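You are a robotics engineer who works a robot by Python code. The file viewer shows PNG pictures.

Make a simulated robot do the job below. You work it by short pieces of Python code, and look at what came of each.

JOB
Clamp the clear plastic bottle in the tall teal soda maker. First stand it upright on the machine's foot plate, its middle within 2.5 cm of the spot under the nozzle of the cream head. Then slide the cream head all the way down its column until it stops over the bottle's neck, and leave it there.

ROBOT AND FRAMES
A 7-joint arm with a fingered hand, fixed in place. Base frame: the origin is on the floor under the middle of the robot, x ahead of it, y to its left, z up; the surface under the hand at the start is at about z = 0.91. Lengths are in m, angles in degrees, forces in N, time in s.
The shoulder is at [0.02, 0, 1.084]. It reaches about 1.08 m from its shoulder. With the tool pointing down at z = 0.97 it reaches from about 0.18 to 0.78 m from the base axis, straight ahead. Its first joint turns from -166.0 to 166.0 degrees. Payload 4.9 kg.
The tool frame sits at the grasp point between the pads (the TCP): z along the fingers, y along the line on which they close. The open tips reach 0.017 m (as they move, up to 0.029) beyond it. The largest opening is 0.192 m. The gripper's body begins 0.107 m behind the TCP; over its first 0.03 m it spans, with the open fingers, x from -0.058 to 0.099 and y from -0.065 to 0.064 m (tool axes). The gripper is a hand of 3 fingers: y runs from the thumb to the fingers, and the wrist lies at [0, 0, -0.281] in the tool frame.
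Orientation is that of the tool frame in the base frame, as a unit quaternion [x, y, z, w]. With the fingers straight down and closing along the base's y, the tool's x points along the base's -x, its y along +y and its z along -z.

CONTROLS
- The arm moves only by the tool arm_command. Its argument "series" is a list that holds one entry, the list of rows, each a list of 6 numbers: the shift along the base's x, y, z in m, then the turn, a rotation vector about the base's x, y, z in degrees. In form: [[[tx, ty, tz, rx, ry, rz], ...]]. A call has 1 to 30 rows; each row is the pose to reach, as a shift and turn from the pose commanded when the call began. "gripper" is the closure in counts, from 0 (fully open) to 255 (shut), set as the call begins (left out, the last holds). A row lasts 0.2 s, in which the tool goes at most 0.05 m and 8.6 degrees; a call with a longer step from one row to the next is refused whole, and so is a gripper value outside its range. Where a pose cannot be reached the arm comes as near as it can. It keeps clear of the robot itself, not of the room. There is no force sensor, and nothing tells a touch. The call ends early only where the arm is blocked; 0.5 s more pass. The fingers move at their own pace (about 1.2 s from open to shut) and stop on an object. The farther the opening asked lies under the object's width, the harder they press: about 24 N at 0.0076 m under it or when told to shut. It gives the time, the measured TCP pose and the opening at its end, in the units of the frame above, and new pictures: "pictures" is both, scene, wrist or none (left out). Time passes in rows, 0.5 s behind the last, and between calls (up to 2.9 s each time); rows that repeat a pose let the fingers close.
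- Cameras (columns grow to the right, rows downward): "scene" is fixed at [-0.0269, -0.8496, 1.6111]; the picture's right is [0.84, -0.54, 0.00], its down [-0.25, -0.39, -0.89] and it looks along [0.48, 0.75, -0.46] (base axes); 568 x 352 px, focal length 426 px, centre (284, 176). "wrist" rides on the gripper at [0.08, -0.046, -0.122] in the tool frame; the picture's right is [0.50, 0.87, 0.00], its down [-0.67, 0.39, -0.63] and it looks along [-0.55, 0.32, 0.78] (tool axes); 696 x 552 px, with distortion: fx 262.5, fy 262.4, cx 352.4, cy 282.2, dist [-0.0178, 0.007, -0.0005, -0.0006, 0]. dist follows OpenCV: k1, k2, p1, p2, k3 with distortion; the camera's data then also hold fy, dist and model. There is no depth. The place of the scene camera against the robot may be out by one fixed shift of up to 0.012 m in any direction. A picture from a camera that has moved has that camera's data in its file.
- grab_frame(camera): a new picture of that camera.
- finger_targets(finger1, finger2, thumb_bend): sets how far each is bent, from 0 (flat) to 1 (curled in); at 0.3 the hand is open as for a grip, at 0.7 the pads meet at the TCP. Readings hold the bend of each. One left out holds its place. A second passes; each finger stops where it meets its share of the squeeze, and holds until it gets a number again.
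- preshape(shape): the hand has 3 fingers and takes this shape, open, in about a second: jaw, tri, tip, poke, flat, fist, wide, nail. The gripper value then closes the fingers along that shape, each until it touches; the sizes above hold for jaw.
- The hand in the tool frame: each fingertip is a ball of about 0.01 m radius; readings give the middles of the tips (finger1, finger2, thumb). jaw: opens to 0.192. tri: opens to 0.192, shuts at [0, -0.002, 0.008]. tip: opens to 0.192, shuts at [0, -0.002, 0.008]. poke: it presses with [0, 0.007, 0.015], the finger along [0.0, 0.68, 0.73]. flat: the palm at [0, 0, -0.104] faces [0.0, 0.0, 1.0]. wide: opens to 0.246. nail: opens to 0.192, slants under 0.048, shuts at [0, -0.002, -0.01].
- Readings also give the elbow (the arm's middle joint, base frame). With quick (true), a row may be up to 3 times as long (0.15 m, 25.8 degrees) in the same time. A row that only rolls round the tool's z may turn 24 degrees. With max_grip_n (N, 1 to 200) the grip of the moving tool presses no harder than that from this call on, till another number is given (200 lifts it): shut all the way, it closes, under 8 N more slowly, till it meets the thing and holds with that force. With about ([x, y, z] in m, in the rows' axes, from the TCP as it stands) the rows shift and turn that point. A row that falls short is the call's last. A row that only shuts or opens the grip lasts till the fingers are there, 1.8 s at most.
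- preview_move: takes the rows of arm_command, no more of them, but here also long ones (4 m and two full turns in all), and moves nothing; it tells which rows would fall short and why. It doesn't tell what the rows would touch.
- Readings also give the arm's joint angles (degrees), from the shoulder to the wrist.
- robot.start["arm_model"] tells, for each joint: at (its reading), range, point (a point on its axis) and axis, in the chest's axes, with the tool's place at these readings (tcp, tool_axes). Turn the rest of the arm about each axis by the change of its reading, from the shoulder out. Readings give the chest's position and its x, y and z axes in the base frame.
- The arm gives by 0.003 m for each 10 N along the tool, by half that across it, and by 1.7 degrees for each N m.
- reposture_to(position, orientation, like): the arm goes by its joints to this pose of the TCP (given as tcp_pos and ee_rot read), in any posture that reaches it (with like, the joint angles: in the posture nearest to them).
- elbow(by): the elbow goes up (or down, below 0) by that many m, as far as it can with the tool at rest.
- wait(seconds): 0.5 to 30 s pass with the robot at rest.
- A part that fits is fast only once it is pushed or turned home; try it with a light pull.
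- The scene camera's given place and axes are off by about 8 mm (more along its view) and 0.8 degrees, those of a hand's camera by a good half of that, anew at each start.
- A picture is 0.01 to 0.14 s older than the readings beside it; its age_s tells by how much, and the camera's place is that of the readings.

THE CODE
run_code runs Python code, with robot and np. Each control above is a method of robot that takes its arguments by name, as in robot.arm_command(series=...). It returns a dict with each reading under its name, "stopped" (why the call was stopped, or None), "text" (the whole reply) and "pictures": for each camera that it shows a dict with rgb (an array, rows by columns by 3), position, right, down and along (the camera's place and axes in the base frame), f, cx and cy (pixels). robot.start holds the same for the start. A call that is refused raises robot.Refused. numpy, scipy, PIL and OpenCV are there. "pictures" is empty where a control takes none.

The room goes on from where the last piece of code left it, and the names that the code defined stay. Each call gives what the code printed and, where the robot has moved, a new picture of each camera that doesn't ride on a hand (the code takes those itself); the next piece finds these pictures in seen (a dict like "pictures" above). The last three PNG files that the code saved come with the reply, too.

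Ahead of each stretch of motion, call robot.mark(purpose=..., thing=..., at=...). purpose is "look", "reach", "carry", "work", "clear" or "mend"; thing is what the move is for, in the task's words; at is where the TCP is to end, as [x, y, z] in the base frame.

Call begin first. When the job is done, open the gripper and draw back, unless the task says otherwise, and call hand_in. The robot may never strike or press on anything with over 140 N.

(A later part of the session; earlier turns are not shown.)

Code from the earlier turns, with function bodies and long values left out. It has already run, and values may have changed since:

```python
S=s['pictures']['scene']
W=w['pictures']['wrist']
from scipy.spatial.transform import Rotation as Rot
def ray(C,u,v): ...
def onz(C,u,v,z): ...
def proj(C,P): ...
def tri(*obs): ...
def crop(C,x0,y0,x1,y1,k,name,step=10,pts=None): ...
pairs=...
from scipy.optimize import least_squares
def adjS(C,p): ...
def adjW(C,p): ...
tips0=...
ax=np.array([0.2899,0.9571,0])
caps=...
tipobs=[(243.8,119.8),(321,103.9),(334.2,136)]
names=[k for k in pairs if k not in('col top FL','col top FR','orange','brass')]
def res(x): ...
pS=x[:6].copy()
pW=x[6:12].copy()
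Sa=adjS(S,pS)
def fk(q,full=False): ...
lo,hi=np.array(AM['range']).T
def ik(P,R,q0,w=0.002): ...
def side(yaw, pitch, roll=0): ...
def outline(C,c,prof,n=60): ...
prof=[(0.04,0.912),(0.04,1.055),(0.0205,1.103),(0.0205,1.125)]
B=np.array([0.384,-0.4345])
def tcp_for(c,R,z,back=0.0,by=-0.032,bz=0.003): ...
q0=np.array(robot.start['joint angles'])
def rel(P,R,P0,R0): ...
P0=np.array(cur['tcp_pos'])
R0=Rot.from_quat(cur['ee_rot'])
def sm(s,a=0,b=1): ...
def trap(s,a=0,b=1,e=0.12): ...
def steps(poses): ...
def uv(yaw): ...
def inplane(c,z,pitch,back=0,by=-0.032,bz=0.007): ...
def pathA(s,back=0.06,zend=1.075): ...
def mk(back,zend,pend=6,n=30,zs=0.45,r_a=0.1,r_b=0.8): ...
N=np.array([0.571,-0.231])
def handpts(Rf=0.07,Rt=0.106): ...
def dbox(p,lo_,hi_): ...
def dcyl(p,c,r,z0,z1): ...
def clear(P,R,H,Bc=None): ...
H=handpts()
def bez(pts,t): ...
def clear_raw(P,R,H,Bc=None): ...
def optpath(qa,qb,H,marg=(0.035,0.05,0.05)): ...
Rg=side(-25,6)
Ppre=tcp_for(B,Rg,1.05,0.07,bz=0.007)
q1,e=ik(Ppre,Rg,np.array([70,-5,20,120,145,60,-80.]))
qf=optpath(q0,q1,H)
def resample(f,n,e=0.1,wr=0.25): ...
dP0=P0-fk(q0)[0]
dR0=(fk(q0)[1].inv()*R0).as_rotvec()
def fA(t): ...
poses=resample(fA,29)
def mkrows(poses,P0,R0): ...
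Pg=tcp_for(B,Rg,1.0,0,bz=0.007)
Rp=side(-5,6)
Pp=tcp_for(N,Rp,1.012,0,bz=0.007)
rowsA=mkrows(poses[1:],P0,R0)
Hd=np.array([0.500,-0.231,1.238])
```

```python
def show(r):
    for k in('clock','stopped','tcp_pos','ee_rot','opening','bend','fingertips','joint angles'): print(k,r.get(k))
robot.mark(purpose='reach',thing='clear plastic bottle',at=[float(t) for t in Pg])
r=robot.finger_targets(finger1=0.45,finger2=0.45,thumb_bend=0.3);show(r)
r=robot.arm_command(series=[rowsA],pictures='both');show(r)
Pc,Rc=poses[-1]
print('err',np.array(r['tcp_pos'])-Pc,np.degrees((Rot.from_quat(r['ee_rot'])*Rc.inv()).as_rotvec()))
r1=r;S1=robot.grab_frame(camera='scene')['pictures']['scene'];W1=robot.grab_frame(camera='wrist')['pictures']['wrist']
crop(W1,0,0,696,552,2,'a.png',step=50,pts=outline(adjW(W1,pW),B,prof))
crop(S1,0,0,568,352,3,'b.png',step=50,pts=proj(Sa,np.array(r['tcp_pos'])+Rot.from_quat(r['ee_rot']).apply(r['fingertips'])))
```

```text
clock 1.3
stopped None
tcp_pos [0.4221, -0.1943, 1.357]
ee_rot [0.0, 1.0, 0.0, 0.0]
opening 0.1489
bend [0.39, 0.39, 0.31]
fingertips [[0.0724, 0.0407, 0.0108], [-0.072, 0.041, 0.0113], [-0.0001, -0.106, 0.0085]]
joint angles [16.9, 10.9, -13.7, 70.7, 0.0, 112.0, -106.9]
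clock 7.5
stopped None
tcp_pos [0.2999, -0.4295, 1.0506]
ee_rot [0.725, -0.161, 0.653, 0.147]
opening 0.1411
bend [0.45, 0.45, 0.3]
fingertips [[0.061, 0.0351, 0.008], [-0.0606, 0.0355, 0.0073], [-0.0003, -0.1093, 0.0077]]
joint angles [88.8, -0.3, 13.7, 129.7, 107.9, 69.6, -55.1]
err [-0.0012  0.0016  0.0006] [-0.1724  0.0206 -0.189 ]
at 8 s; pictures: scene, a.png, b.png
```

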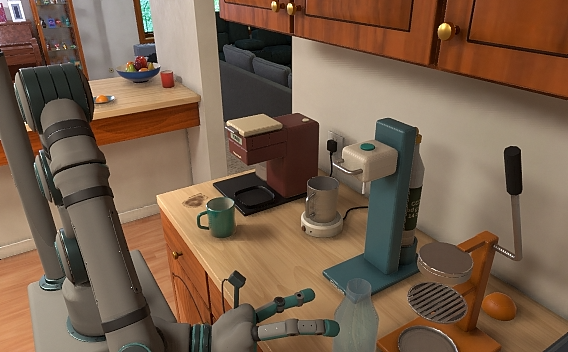

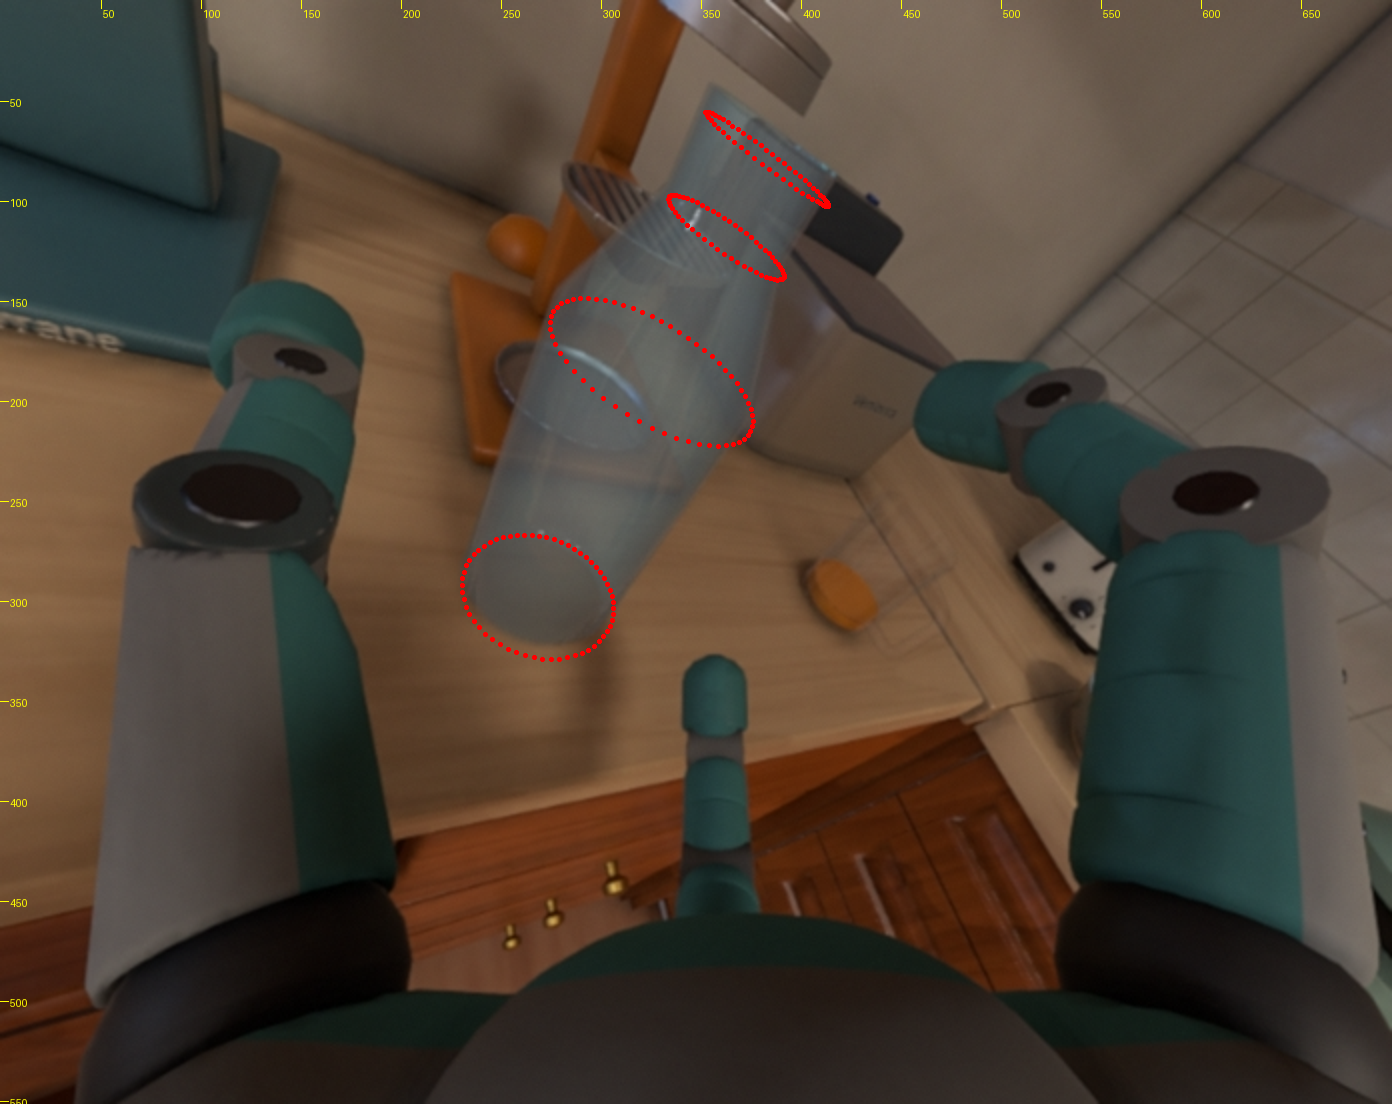

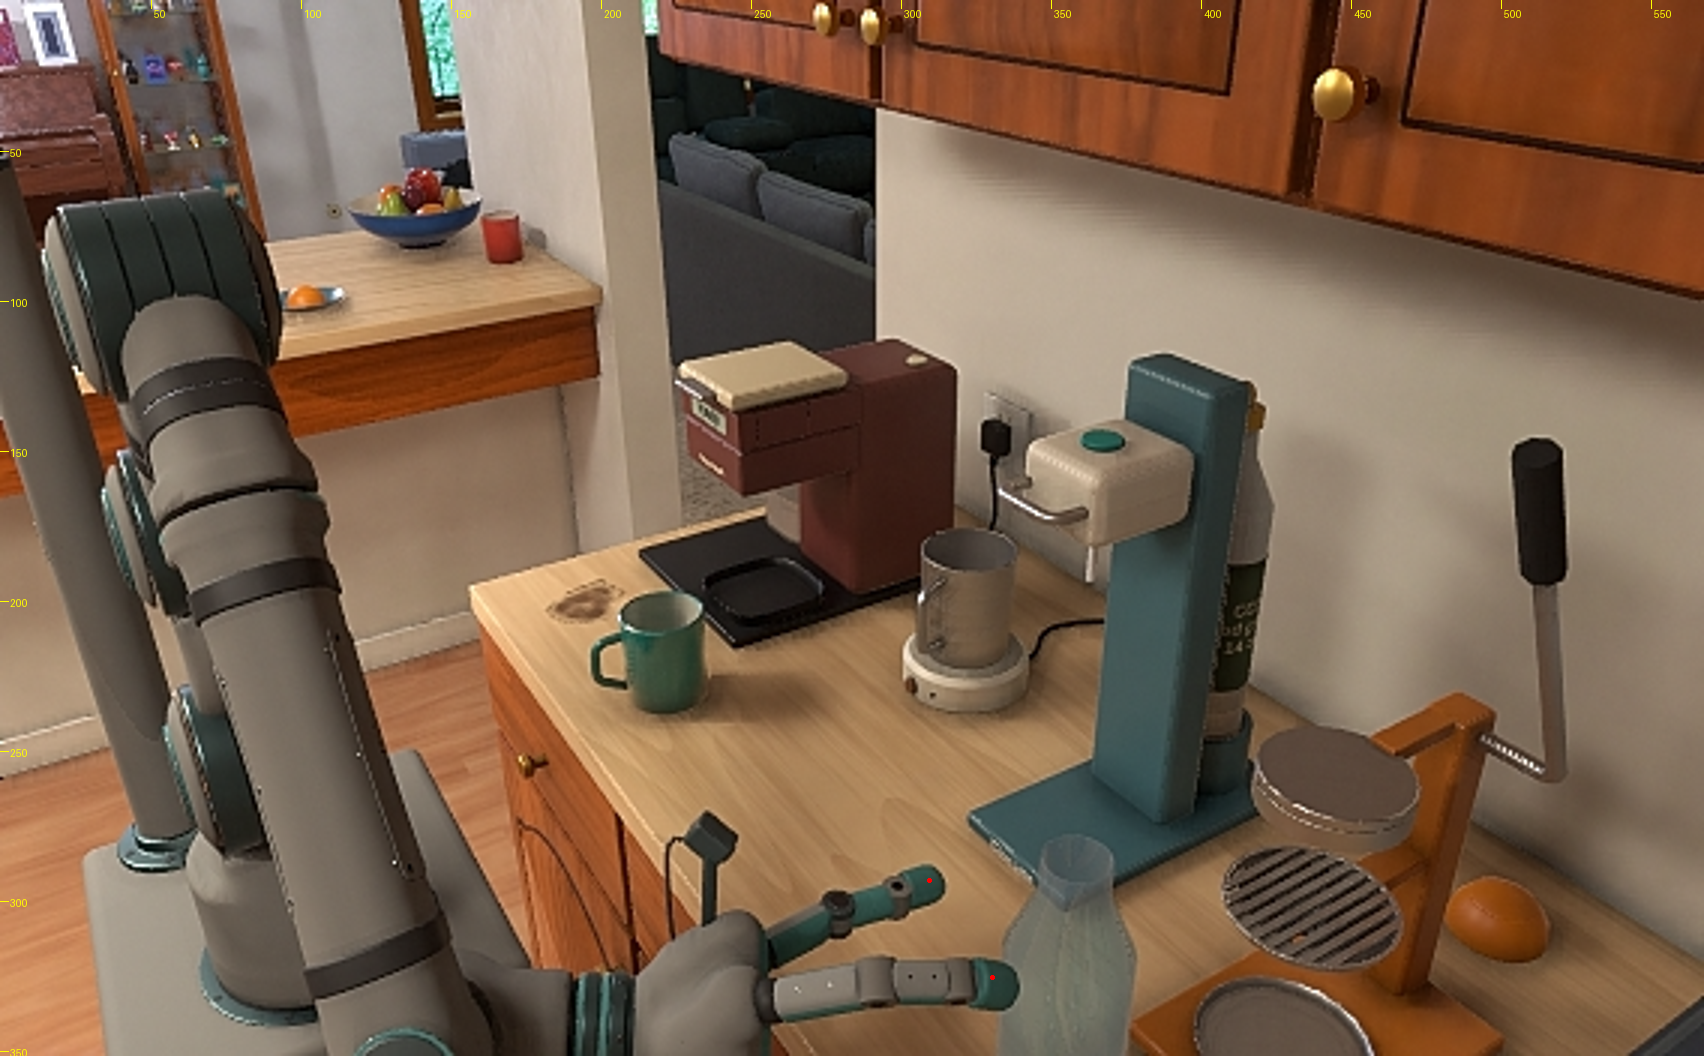

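```python
crop(W1,0,0,300,250,5,'a.png',step=20)
crop(W1,210,20,450,340,4,'b.png',step=20)
crop(S1,360,220,568,352,7,'c.png',step=10)
```

```text
at 8 s; pictures: a.png, b.png, c.png
```

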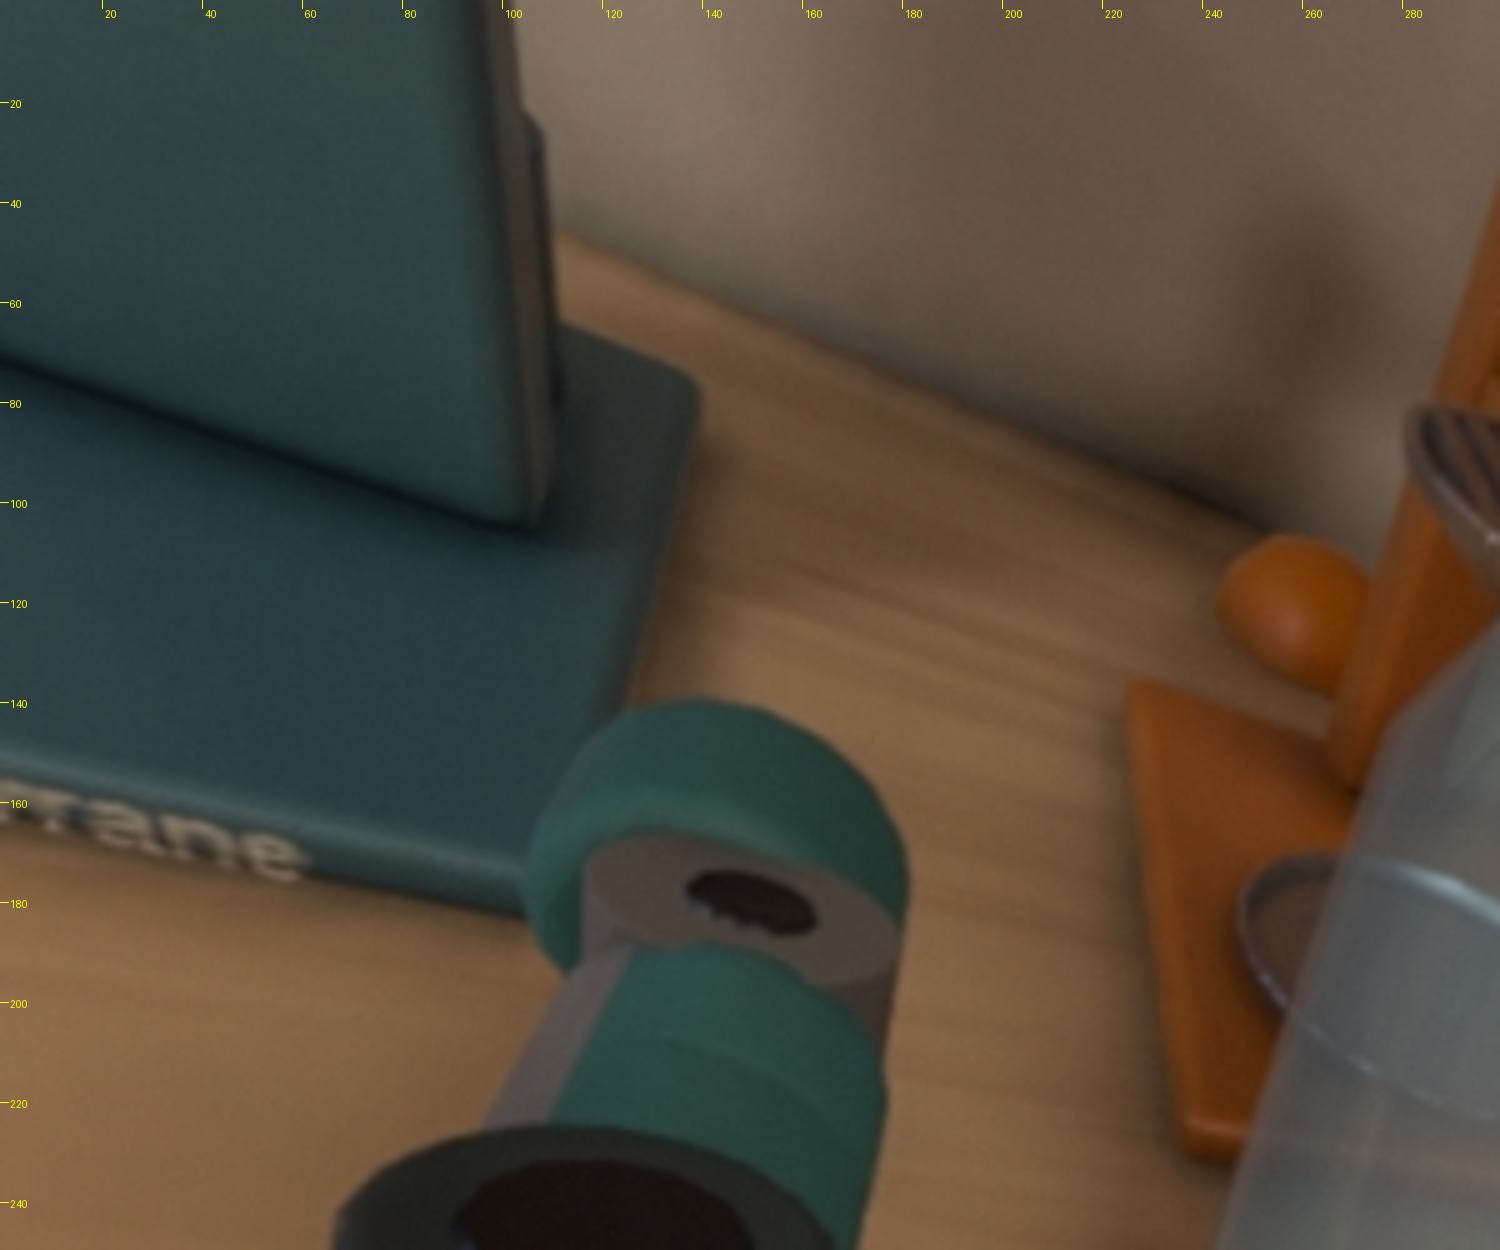

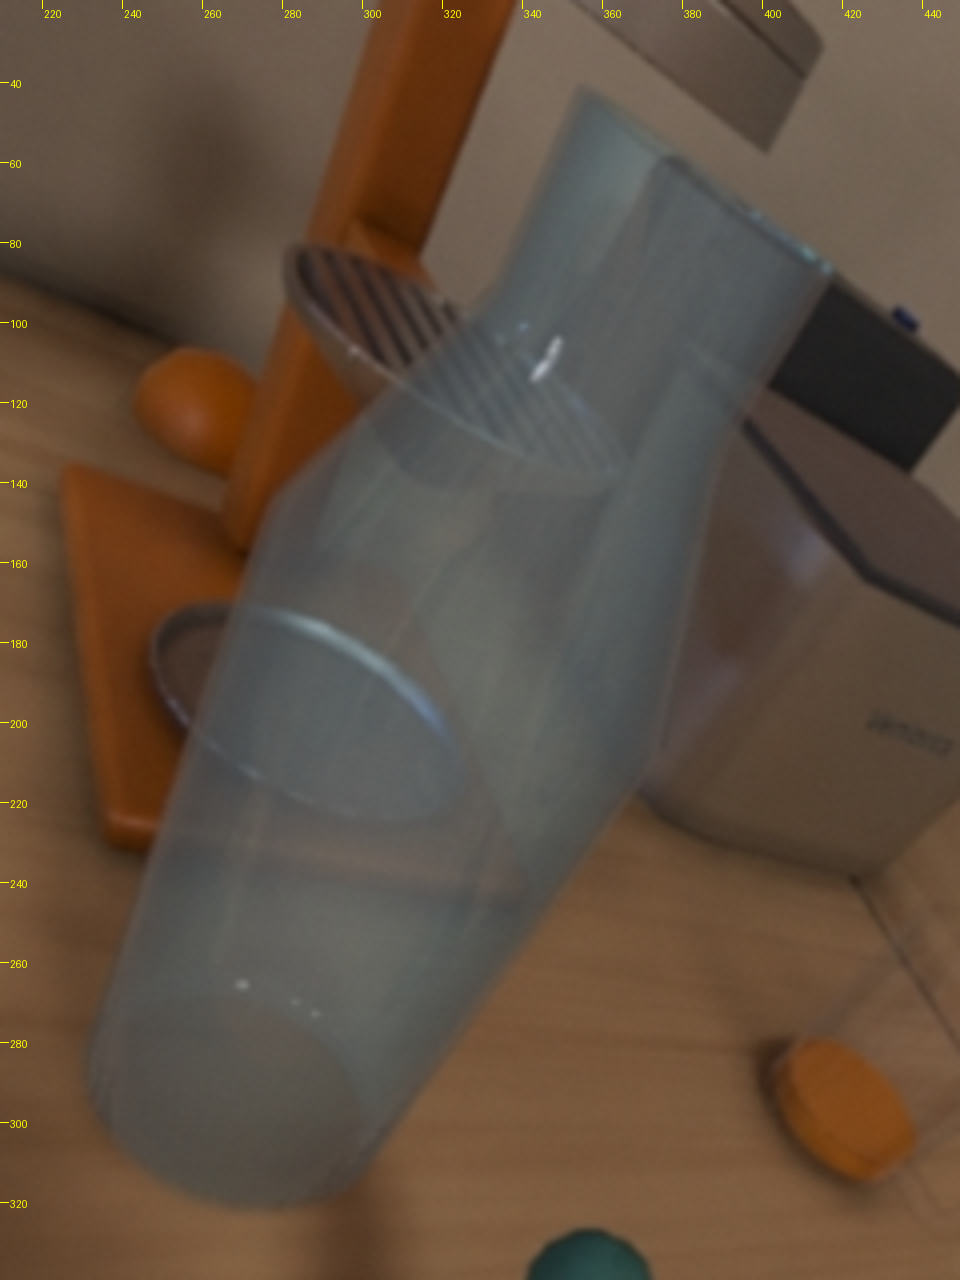

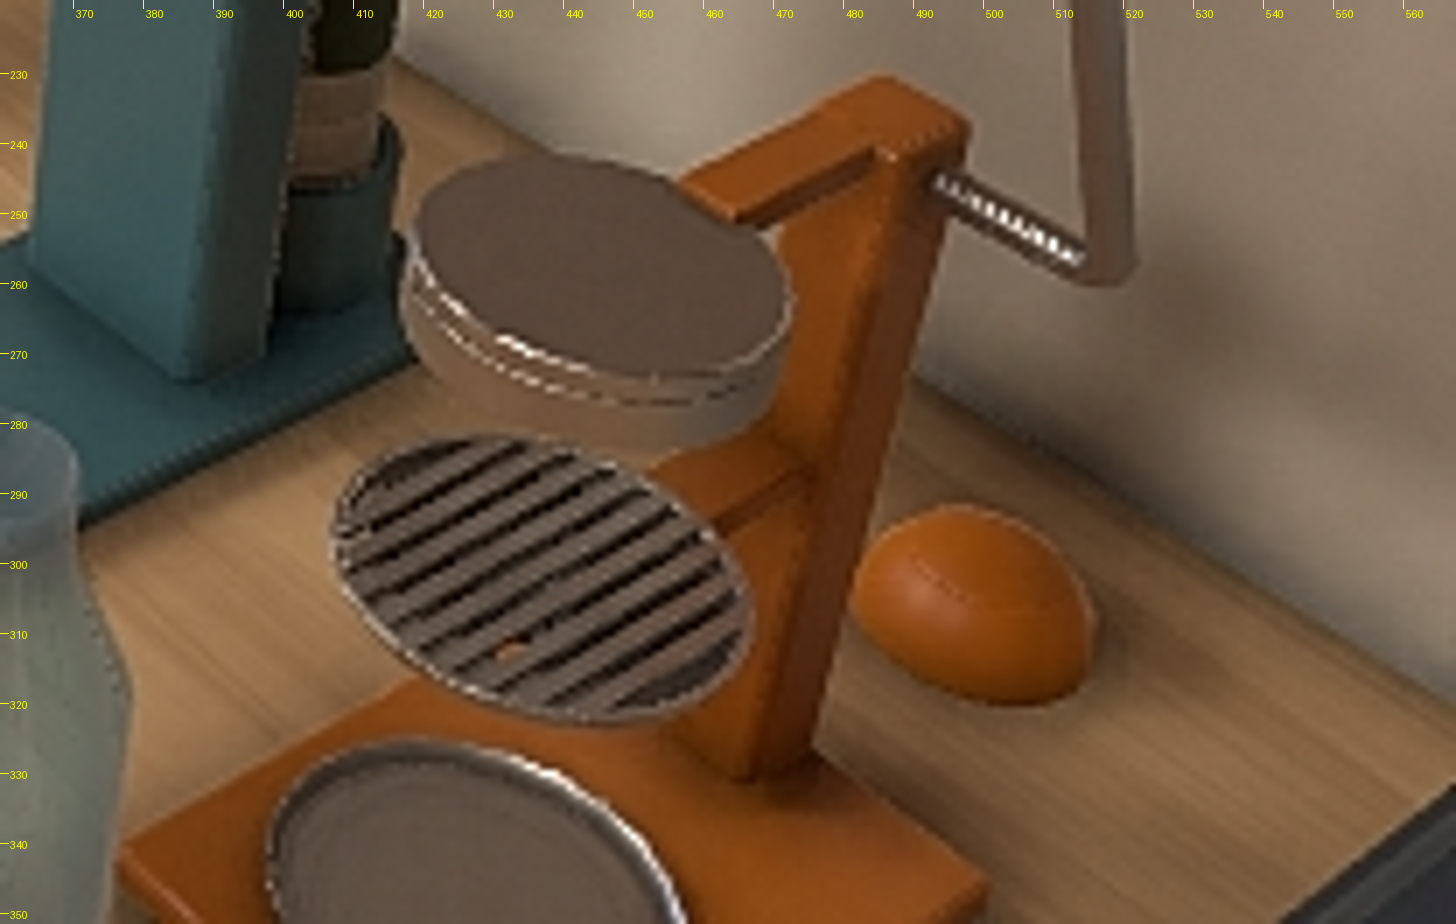

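```python
views={'S':S,'W0':W,'W1':W1}
obs={k:{'S':pairs[k][0],'W0':pairs[k][1]} for k in names}
obs['col FR']['W1']=(105,105)
obs['press base corner']={'S':(376.8,341.3),'W0':(232,92.5),'W1':(237,225)}
obs['press BL']={'W0':(208,191.5),'W1':(226.5,136.5)}
obs['press FR']={'W0':(137.5,34.5),'W1':(343,241)}
obs['btop']={'S':(358.5,285.6),'W1':(386,64)}
obs['grate']={'S':(437,302),'W1':(322,111)}
obs['orange']={'S':(498.7,306),'W1':(259,122.5)}
known=[(P,o) for P,o in zip(tips0,tipobs)]
T1=np.array(r1['tcp_pos'])+Rot.from_quat(r1['ee_rot']).apply(r1['fingertips'])
known+=[(T1[0],(332,328)),(T1[2],(308.5,294.3))]
basepts={'W0':[(249.5,0),(254,11),(256.3,25),(254.5,39),(249,48),(240,52.5)],'W1':[(231,292),(238,307),(255,318),(274,322),(292,319),(302,311)]}
def camof(v,x): return adjS(views[v],x[:6]) if v[0]=='S' else adjW(views[v],x[6:12])
def BA():
    nm=list(obs)
    def res(x):
        C={v:camof(v,x) for v in views};r=[]
        r+=list(x[:3]/0.009)+list(x[3:6]/0.6)+list(x[6:9]/0.004)+list(x[9:12]/0.4)
        for P,o in known: r+=list((proj(C['S'],P)[0]-o)/1.0)
        for i,(P,o) in enumerate(caps): r+=list((proj(C['S'],P-ax*(x[12]+x[13+i]))[0]-o)/0.7); r.append(x[13+i]/0.004)
        zt,rb=x[16:18];d=dict(zip(nm,x[18:].reshape(-1,3)))
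        for k in nm:
            for v,o in obs[k].items(): r+=list((proj(C[v],d[k])[0]-o)/(0.8 if v[0]=='S' else 1.2))
        for v,ps in basepts.items():
            for p in ps: r.append((np.linalg.norm(onz(C[v],*p,zt+0.001)[:2]-d['btop'][:2])-rb)/0.0015)
        r+=[(d['plate FL(+y)'][2]-d[k][2])/0.003 for k in('plate FR(-y)','col FL','col FR')]
        r+=[(d['mat corner'][2]-d['mat corner2'][2])/0.002,(d['handle root -y'][2]-d['handle root +y'][2])/0.002,(d['mat corner'][2]-zt-0.004)/0.004,(zt-0.91)/0.007]
        r+=[(d['press base corner'][2]-d[k][2])/0.002 for k in('press BL','press FR')]
        return np.array(r)
    xi=np.r_[pS,pW,0.064,0,0,0,0.91,0.04,np.array([tri(*[(camof(v,np.r_[pS,pW]),*o) for v,o in obs[k].items()])[0] for k in nm]).ravel()]
    s=least_squares(res,xi,loss='soft_l1');print(s.x[:18]);print(s.fun.round(1))
    d=dict(zip(nm,s.x[18:].reshape(-1,3)))
    for k in nm: print(k,d[k])
    return s.x,d
xb,D=BA()
```

```text
[ 0.0059  0.0015  0.0102  0.8921 -0.1802  0.6438 -0.0017 -0.0005  0.0051  0.0299 -0.3742  0.2689  0.0607  0.0013 -0.0015  0.0002  0.9156  0.0396]
[ 0.7  0.2  1.1  1.5 -0.3  1.1 -0.4 -0.1  1.3  0.1 -0.9  0.7  2.2  1.1  0.4  1.7 -0.3  1.2 -2.2 -0.4  0.6  0.4 -0.7 -0.3  0.3 -0.1  0.2 -0.4 -0.3 -0.2  0.
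  0.1 -0.1  0.1 -0.1  0.4 -0.3  0.3 -0.4 -0.1 -0.5 -0.3 -0.3 -0.1 -0.5 -0.3 -0.3  0.1  0.3  0.2  0.2  0.5  2.2  0.4  0.1 -0.2 -0.1 -0.1 -0.1 -0.1  0.   0.
  0.2  0.   0.   0.1 -0.1  0.1 -0.1 -0.1 -0.1  0.1 -0.4  0.1 -0.6 -0.2 -0.1 -0.2  0.  -0.1  0.  -0.1  0.1  0.1 -0.   0.1 -0.  -0.9  0.2 -0.7  0.4  0.3 -0.2
  0.2 -0.2  0.4  0.3  0.3  0.2 -0.6  0.1 -1.   0.5  0.8 -0.3 -0.2  0.   0.1 -0.7  0.1  0.5  0.1 -0.8  0.2  0.9 -0.2 -0.3 -0.3  0.1  0.2  0.2 -0.1  0.6 -0.1
 -0.4  0.   0.2  0.7 -0.3 -1.1  0.1 -0.2  0.1  0.8 -0.2 -0.4]
button [ 0.5708 -0.2293  1.2742]
nozzle tip [ 0.5704 -0.2293  1.161 ]
plate FL(+y) [ 0.5127 -0.1698  0.9275]
plate FR(-y) [ 0.5145 -0.2925  0.9254]
col FL [ 0.6339 -0.1874  0.9283]
col FR [ 0.633  -0.2734  0.9308]
handle root -y [ 0.5305 -0.2591  1.2395]
handle root +y [ 0.5301 -0.1997  1.2398]
handle mid [ 0.5003 -0.2307  1.2422]
press base corner [ 0.476  -0.4068  0.9207]
mug top [0.3802 0.1428 1.01  ]
frother top [0.6387 0.0061 1.0637]
coffee button [0.7167 0.2097 1.1795]
mat corner [0.4775 0.1868 0.9199]
mat corner2 [0.4767 0.4315 0.9197]
press BL [ 0.6775 -0.4084  0.9212]
press FR [ 0.4759 -0.553   0.9215]
btop [ 0.3857 -0.4331  1.1299]
grate [ 0.5458 -0.4785  1.0502]
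orange [ 0.7901 -0.475   0.9144]
at 8 s; pictures: none, as the robot has not moved
```

```python
pS=xb[:6].copy();pW=xb[6:12].copy();Sa=adjS(S,pS)
B=D['btop'][:2].copy();N=D['nozzle tip'][:2].copy()
prof=[(0.0396,0.916),(0.0396,1.06),(0.0205,1.105),(0.0205,1.13)]
Pg=tcp_for(B,Rg,1.008,0,by=-0.030,bz=-0.004);print(Pg)
def go(poses,**kw):
    global Pc,Rc
    r=robot.arm_command(series=[mkrows(poses,Pc,Rc)],**kw)
    Pc,Rc=np.array(poses[-1][0]),poses[-1][1];show(r)
    print('err',np.array(r['tcp_pos'])-Pc,np.degrees((Rot.from_quat(r['ee_rot'])*Rc.inv()).as_rotvec()))
    return r
def look(c=None,dz=0):
    Sx=robot.grab_frame(camera='scene')['pictures']['scene'];Wx=robot.grab_frame(camera='wrist')['pictures']['wrist']
    pr=[(a,b+dz) for a,b in prof]
    crop(Wx,0,0,696,552,2,'a.png',step=50,pts=None if c is None else outline(adjW(Wx,pW),c,pr,30))
    crop(Sx,200,100,480,352,5,'b.png',step=20,pts=None if c is None else outline(Sa,c,pr,16))
    return Sx,Wx
mid=(Pc+Pg)/2+[0,0,-0.012]
robot.mark(purpose='reach',thing='clear plastic bottle',at=[float(t) for t in Pg])
r2=go([(bez([Pc,mid,Pg],float(sm(s_))),Rg) for s_ in np.linspace(0,1,8)[1:]])
S2,W2=look(B)
```

```text
[ 0.3766 -0.462   1.008 ]
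clock 9.2
stopped None
tcp_pos [0.3765, -0.4599, 1.0074]
ee_rot [0.726, -0.158, 0.654, 0.145]
opening 0.1411
bend [0.45, 0.45, 0.3]
fingertips [[0.061, 0.0351, 0.008], [-0.0606, 0.0355, 0.0073], [-0.0003, -0.1093, 0.0077]]
joint angles [78.5, 9.8, 17.4, 120.7, 119.1, 66.2, -62.4]
err [-0.0001  0.0021 -0.0006] [-0.233   0.0249  0.2443]
at 9 s; pictures: scene, a.png, b.png
```

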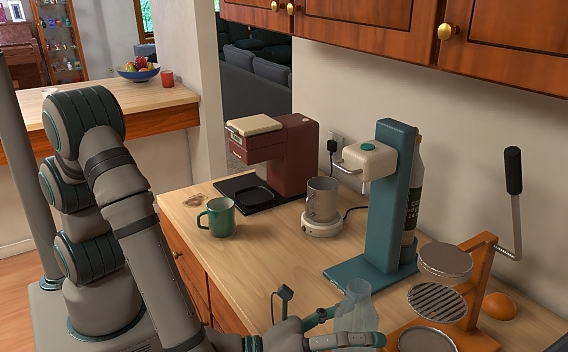

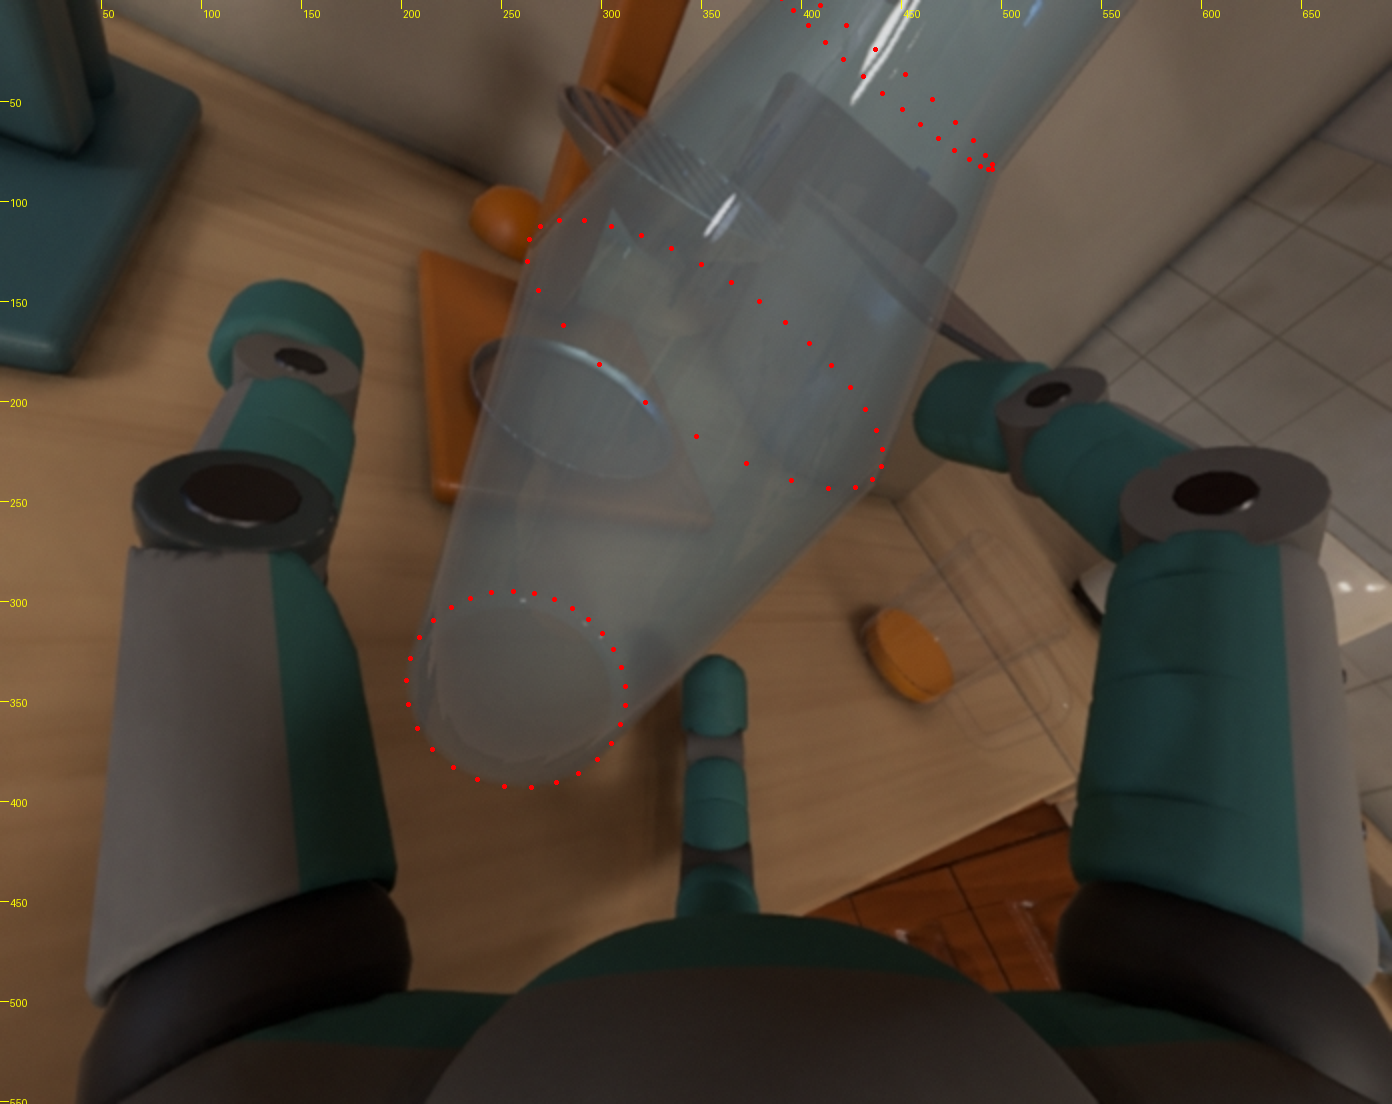

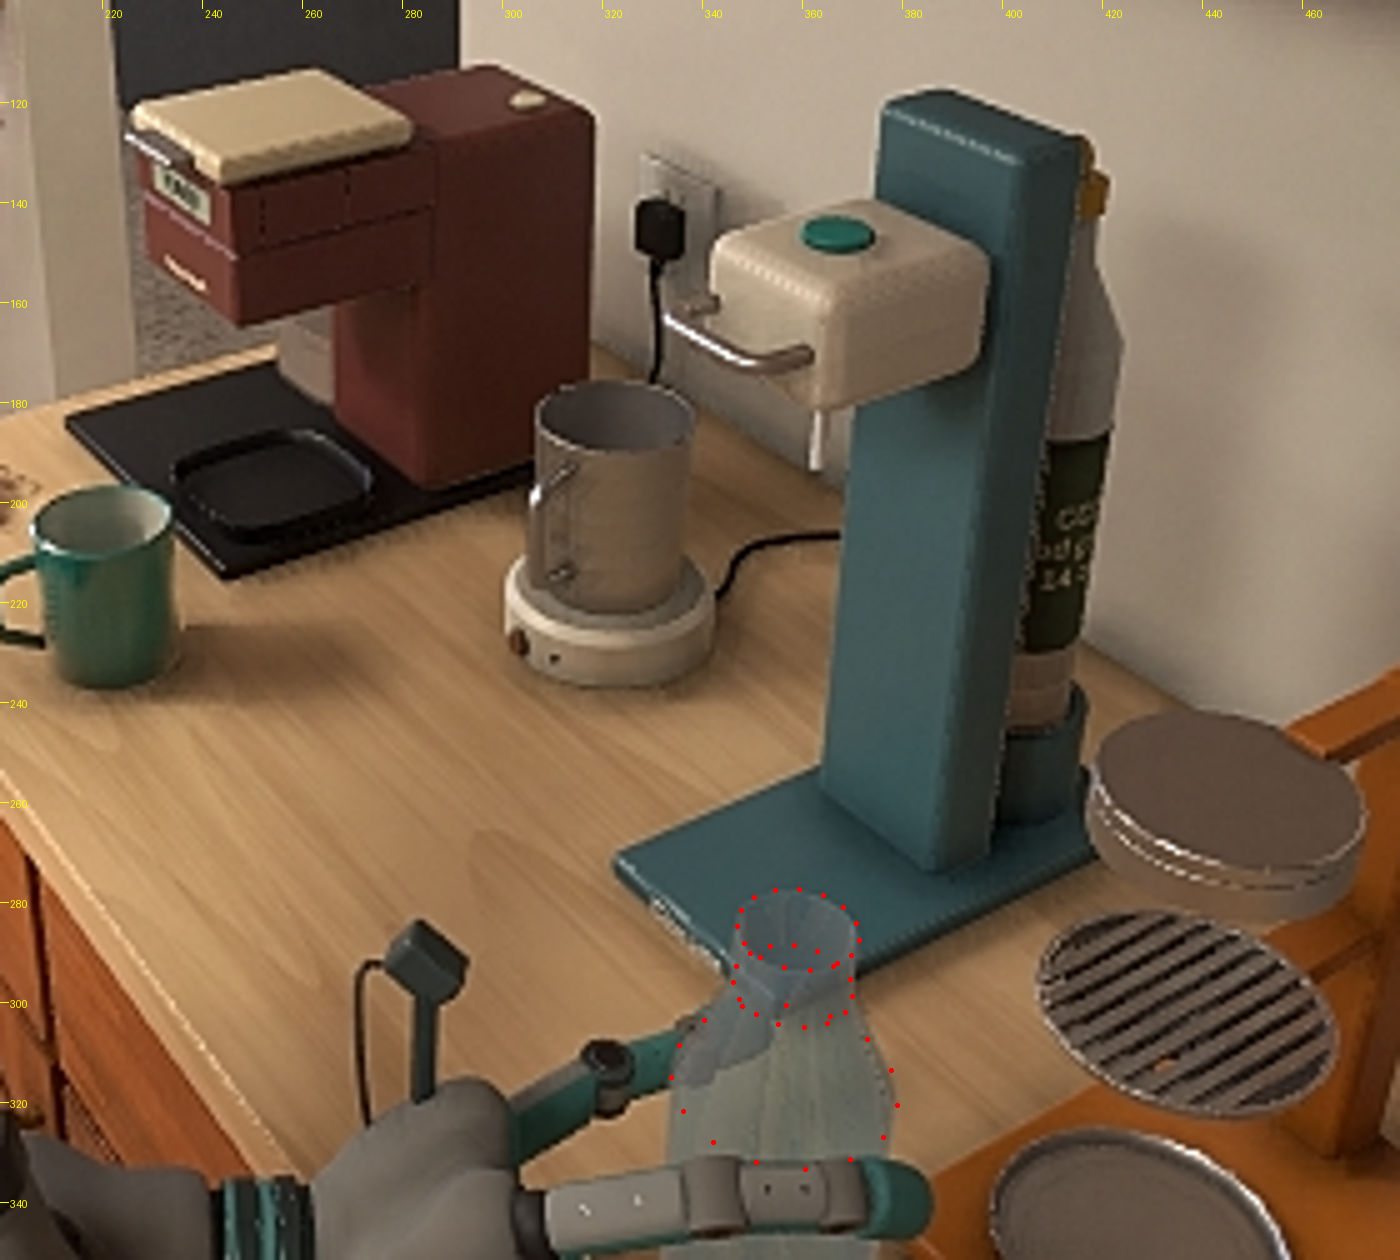

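```python
r3=robot.finger_targets(finger1=0.67,finger2=0.67,thumb_bend=0.52);show(r3)
S3,W3=look(B)
```

```text
clock 10.5
stopped None
tcp_pos [0.376, -0.4597, 1.0075]
ee_rot [0.726, -0.159, 0.653, 0.146]
opening 0.0846
bend [0.56, 0.56, 0.52]
fingertips [[0.0354, 0.0204, 0.0123], [-0.0344, 0.0201, 0.012], [-0.0001, -0.0721, 0.0131]]
joint angles [78.5, 9.8, 17.4, 120.8, 119.1, 66.2, -62.4]
at 11 s; pictures: scene, a.png, b.png
```

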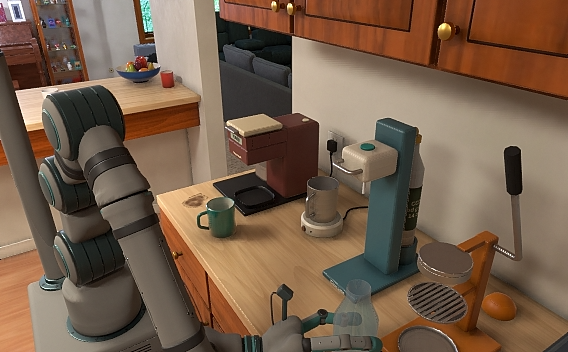

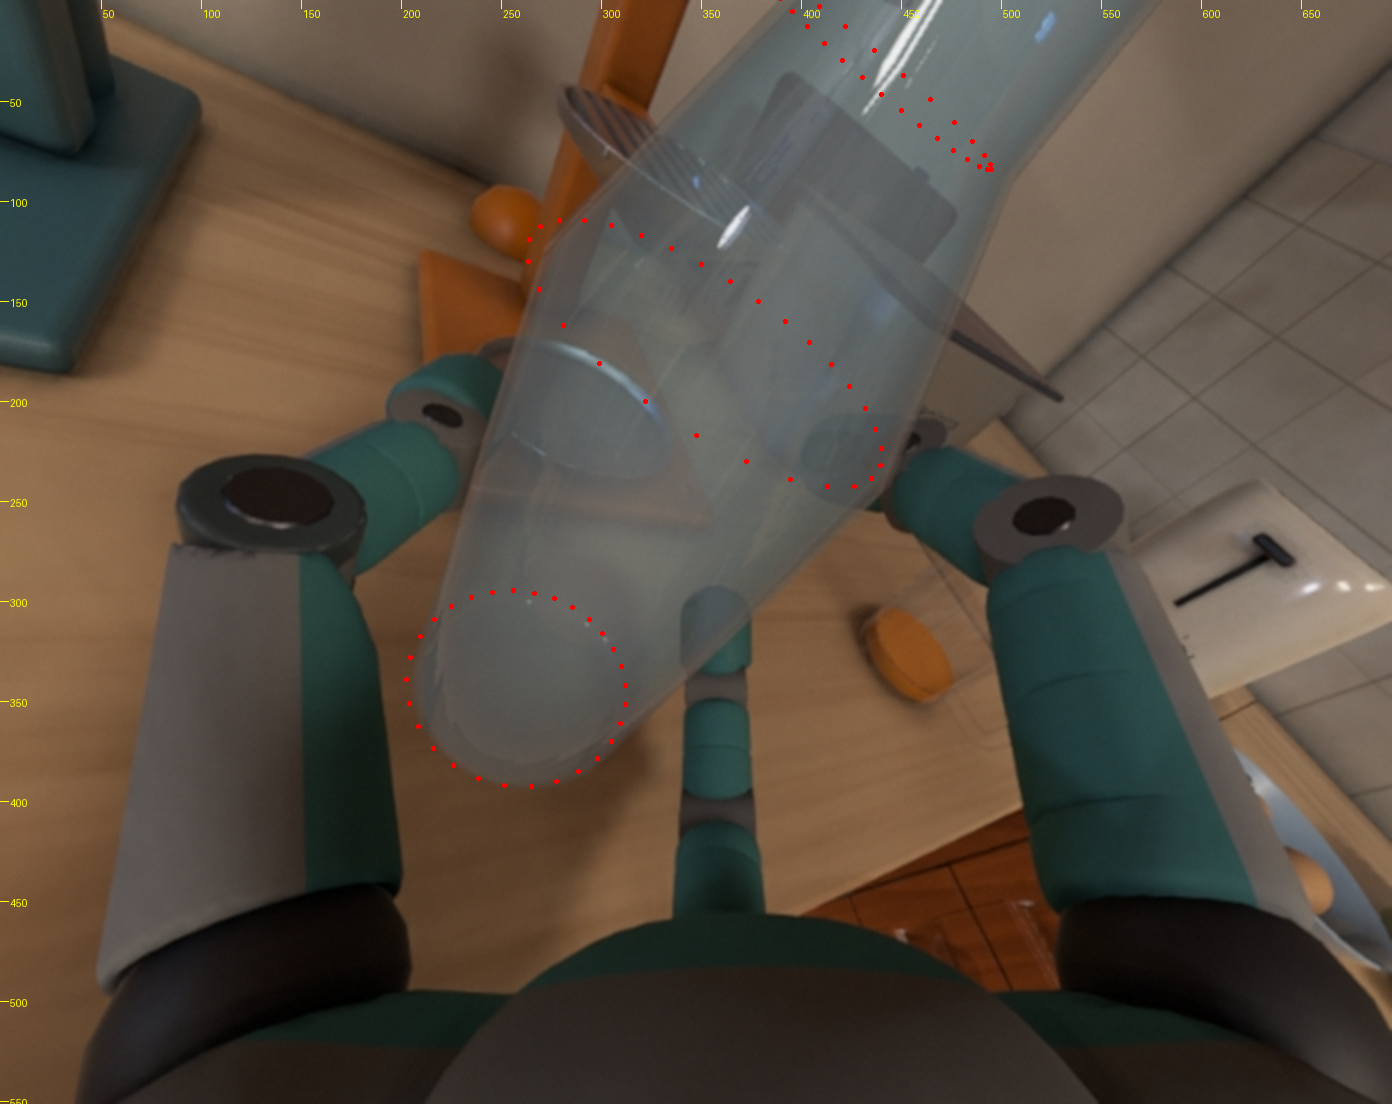

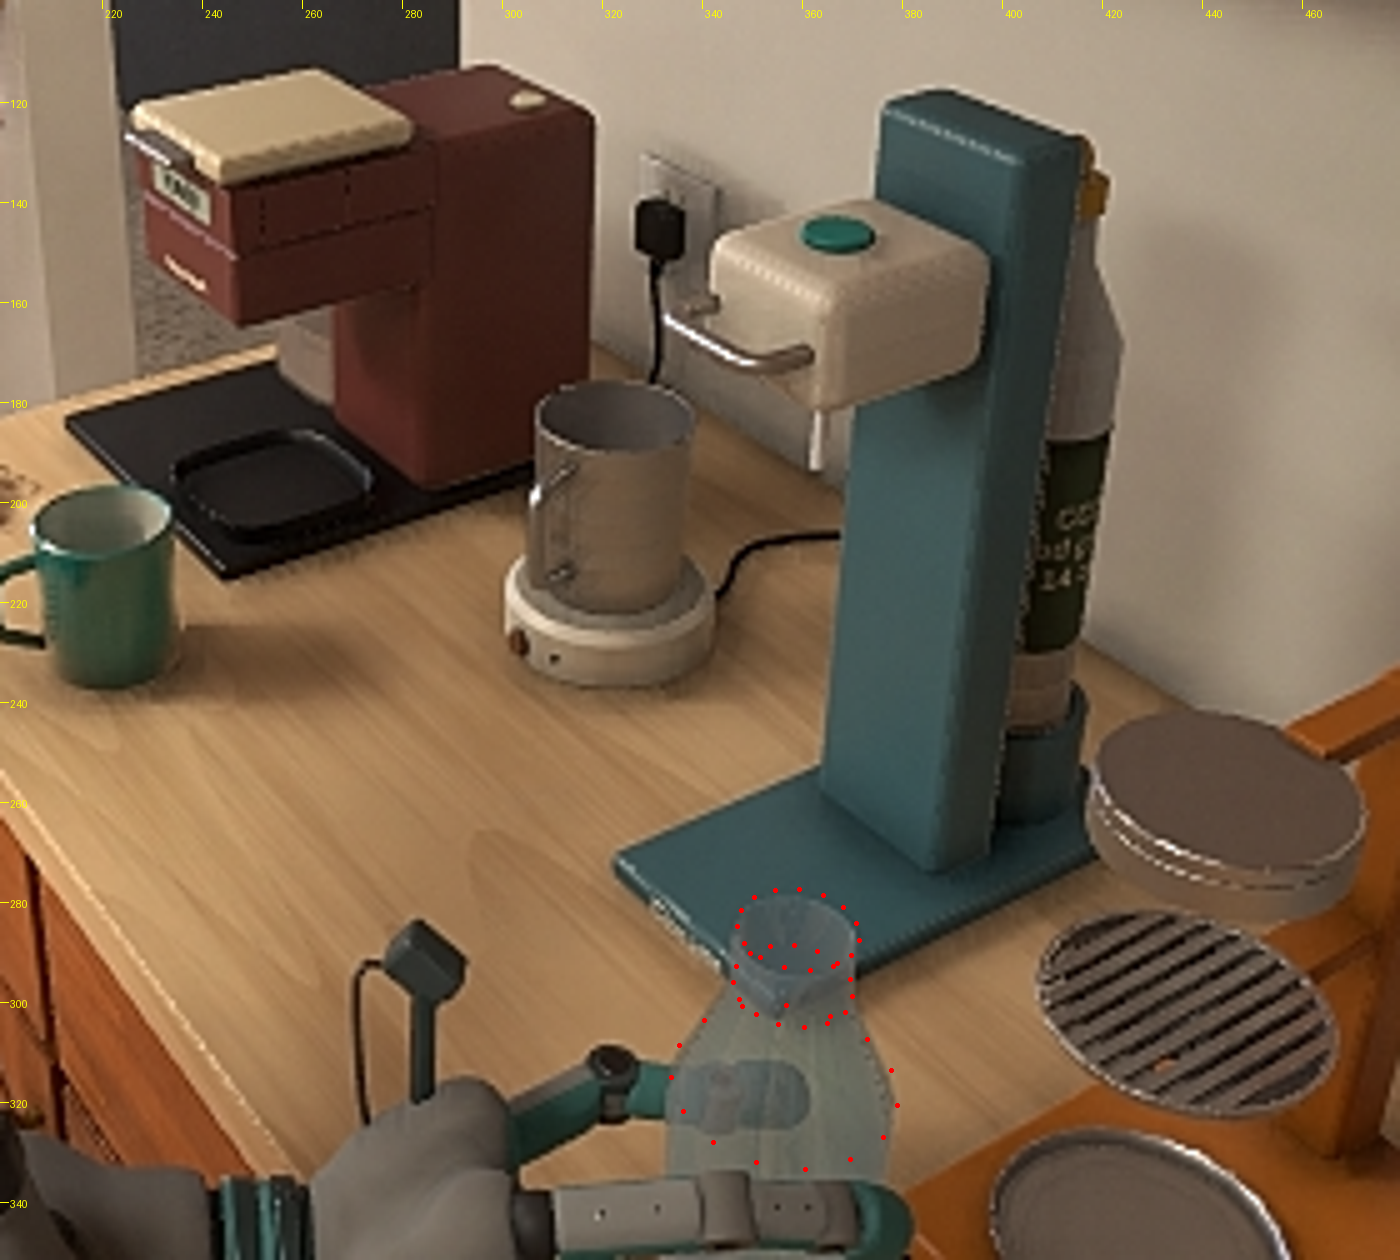

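```python
g=robot.grab_frame(camera='wrist');print({k:v for k,v in g.items() if k not in('pictures',)})
W3b=g['pictures']['wrist'];print(np.abs(W3b['rgb'].astype(float)-W3['rgb']).mean(),(np.abs(W3b['rgb'].astype(float)-W3['rgb']).max(2)>30).sum())
crop(W3b,180,0,600,420,3,'a.png',step=20)
```

```text
{'stopped': None, 'text': 'taken', 'taken': ''}
0.8111022613693153 0
at 11 s; pictures: a.png
```

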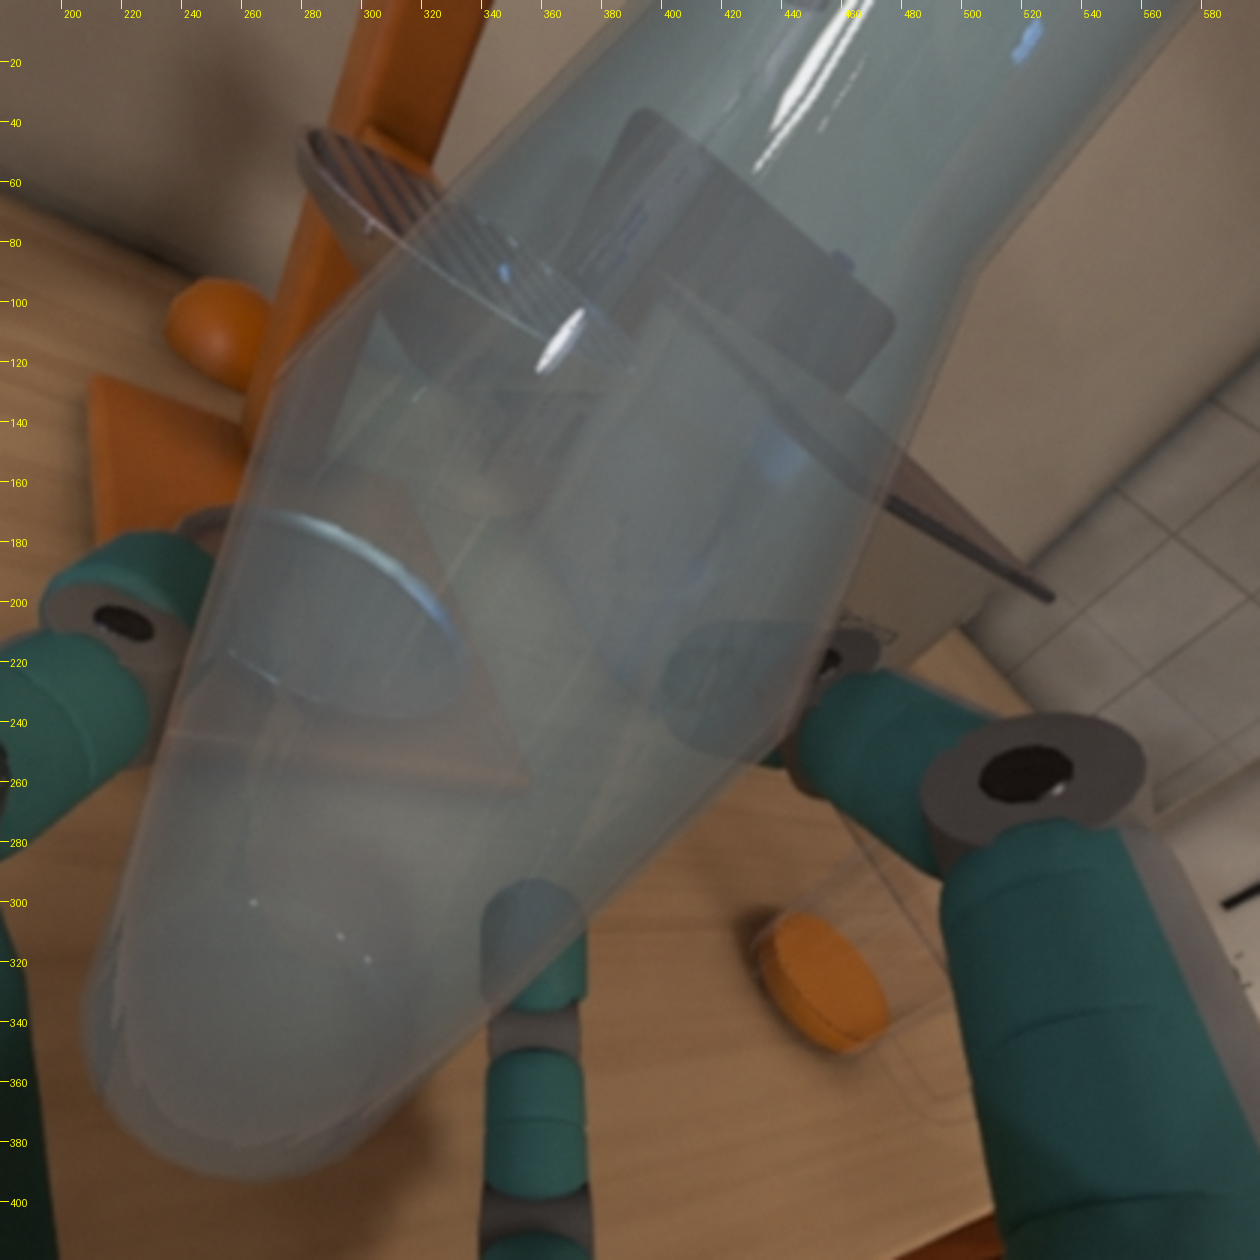

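```python
def fitbottle(C,pts,x0,extra=None,zfix=None):
    hs=np.linspace(0,0.214,108);rs=np.interp(hs,[0,0.144,0.189,0.214],[0.0396,0.0396,0.0205,0.0205])
    def r(x):
        a=np.array([x[3],x[4],1]);a/=np.linalg.norm(a);out=[]
        e1=np.cross(a,[0,1,0]);e1/=np.linalg.norm(e1);e2=np.cross(a,e1)
        for u,v in pts:
            o,d=ray(C,u,v);t=((x[:3]+np.outer(hs,a)-o)@a)/(d@a);p=o+np.outer(t,d)-(x[:3]+np.outer(hs,a))
            dd=np.linalg.norm(p,axis=1)-rs;dd[t<0]=1;out.append(dd.min()/0.001)
        if extra is not None:
            for Cx,o_ in extra: out+=list((proj(Cx,x[:3]+a*0.214)[0]-o_)/0.6)
        if zfix is not None: out.append((x[2]-zfix)/0.002)
        return np.array(out)
    s=least_squares(r,x0,x_scale=0.01,loss='soft_l1');return s.x,s.fun
sil=[(207,340),(212,362),(228,382),(262,392),(290,386),(223,290),(236,235),(256,178),(300,92),(340,53),(565,12),(530,55),(485,135),(463,190),(400,283),(360,320),(325,355)]
xb3,f=fitbottle(adjW(W3b,pW),sil,np.r_[B,0.916,0,0],extra=[(Sa,(358,286.6))],zfix=0.916);print(xb3,f.round(1))
Rm=Rot.from_quat(r3['ee_rot']);bT=Rm.inv().apply(xb3[:3]-np.array(r3['tcp_pos']));aT=Rm.inv().apply([xb3[3],xb3[4],1]);print('base in tool',bT,aT)
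Rp=side(-8,6)
robot.mark(purpose='carry',thing='clear plastic bottle',at=[float(t) for t in np.r_[N,0.928]-Rp.apply(bT)])
r4=go([(Pc+[0,0,dz],Rg) for dz in(0.005,0.015,0.023,0.025)])
S4,W4=look(xb3[:2],0.025)
```

```text
[ 0.3857 -0.4356  0.9161 -0.0146  0.0056] [ 0.   0.2  0.8 -0.2 -0.1 -1.4  0.3 -0.7 -0.2 -0.  -0.1 -0.4  0.1 -0.2  0.  -0.6 -0.2  0.3 -0.4  0.1]
base in tool [-0.0909 -0.0263  0.0082] [ 0.9929  0.0054 -0.1201]
clock 11.7
stopped None
tcp_pos [0.377, -0.4605, 1.0329]
ee_rot [0.726, -0.16, 0.653, 0.146]
opening 0.0701
bend [0.6, 0.58, 0.51]
fingertips [[0.0229, 0.0205, 0.0121], [-0.0259, 0.0233, 0.0128], [-0.001, -0.0619, 0.0103]]
joint angles [78.2, 6.5, 15.6, 121.9, 117.8, 64.2, -58.7]
err [ 0.0004  0.0015 -0.0001] [-0.1481  0.0933 -0.0133]
at 12 s; pictures: scene, a.png, b.png
```

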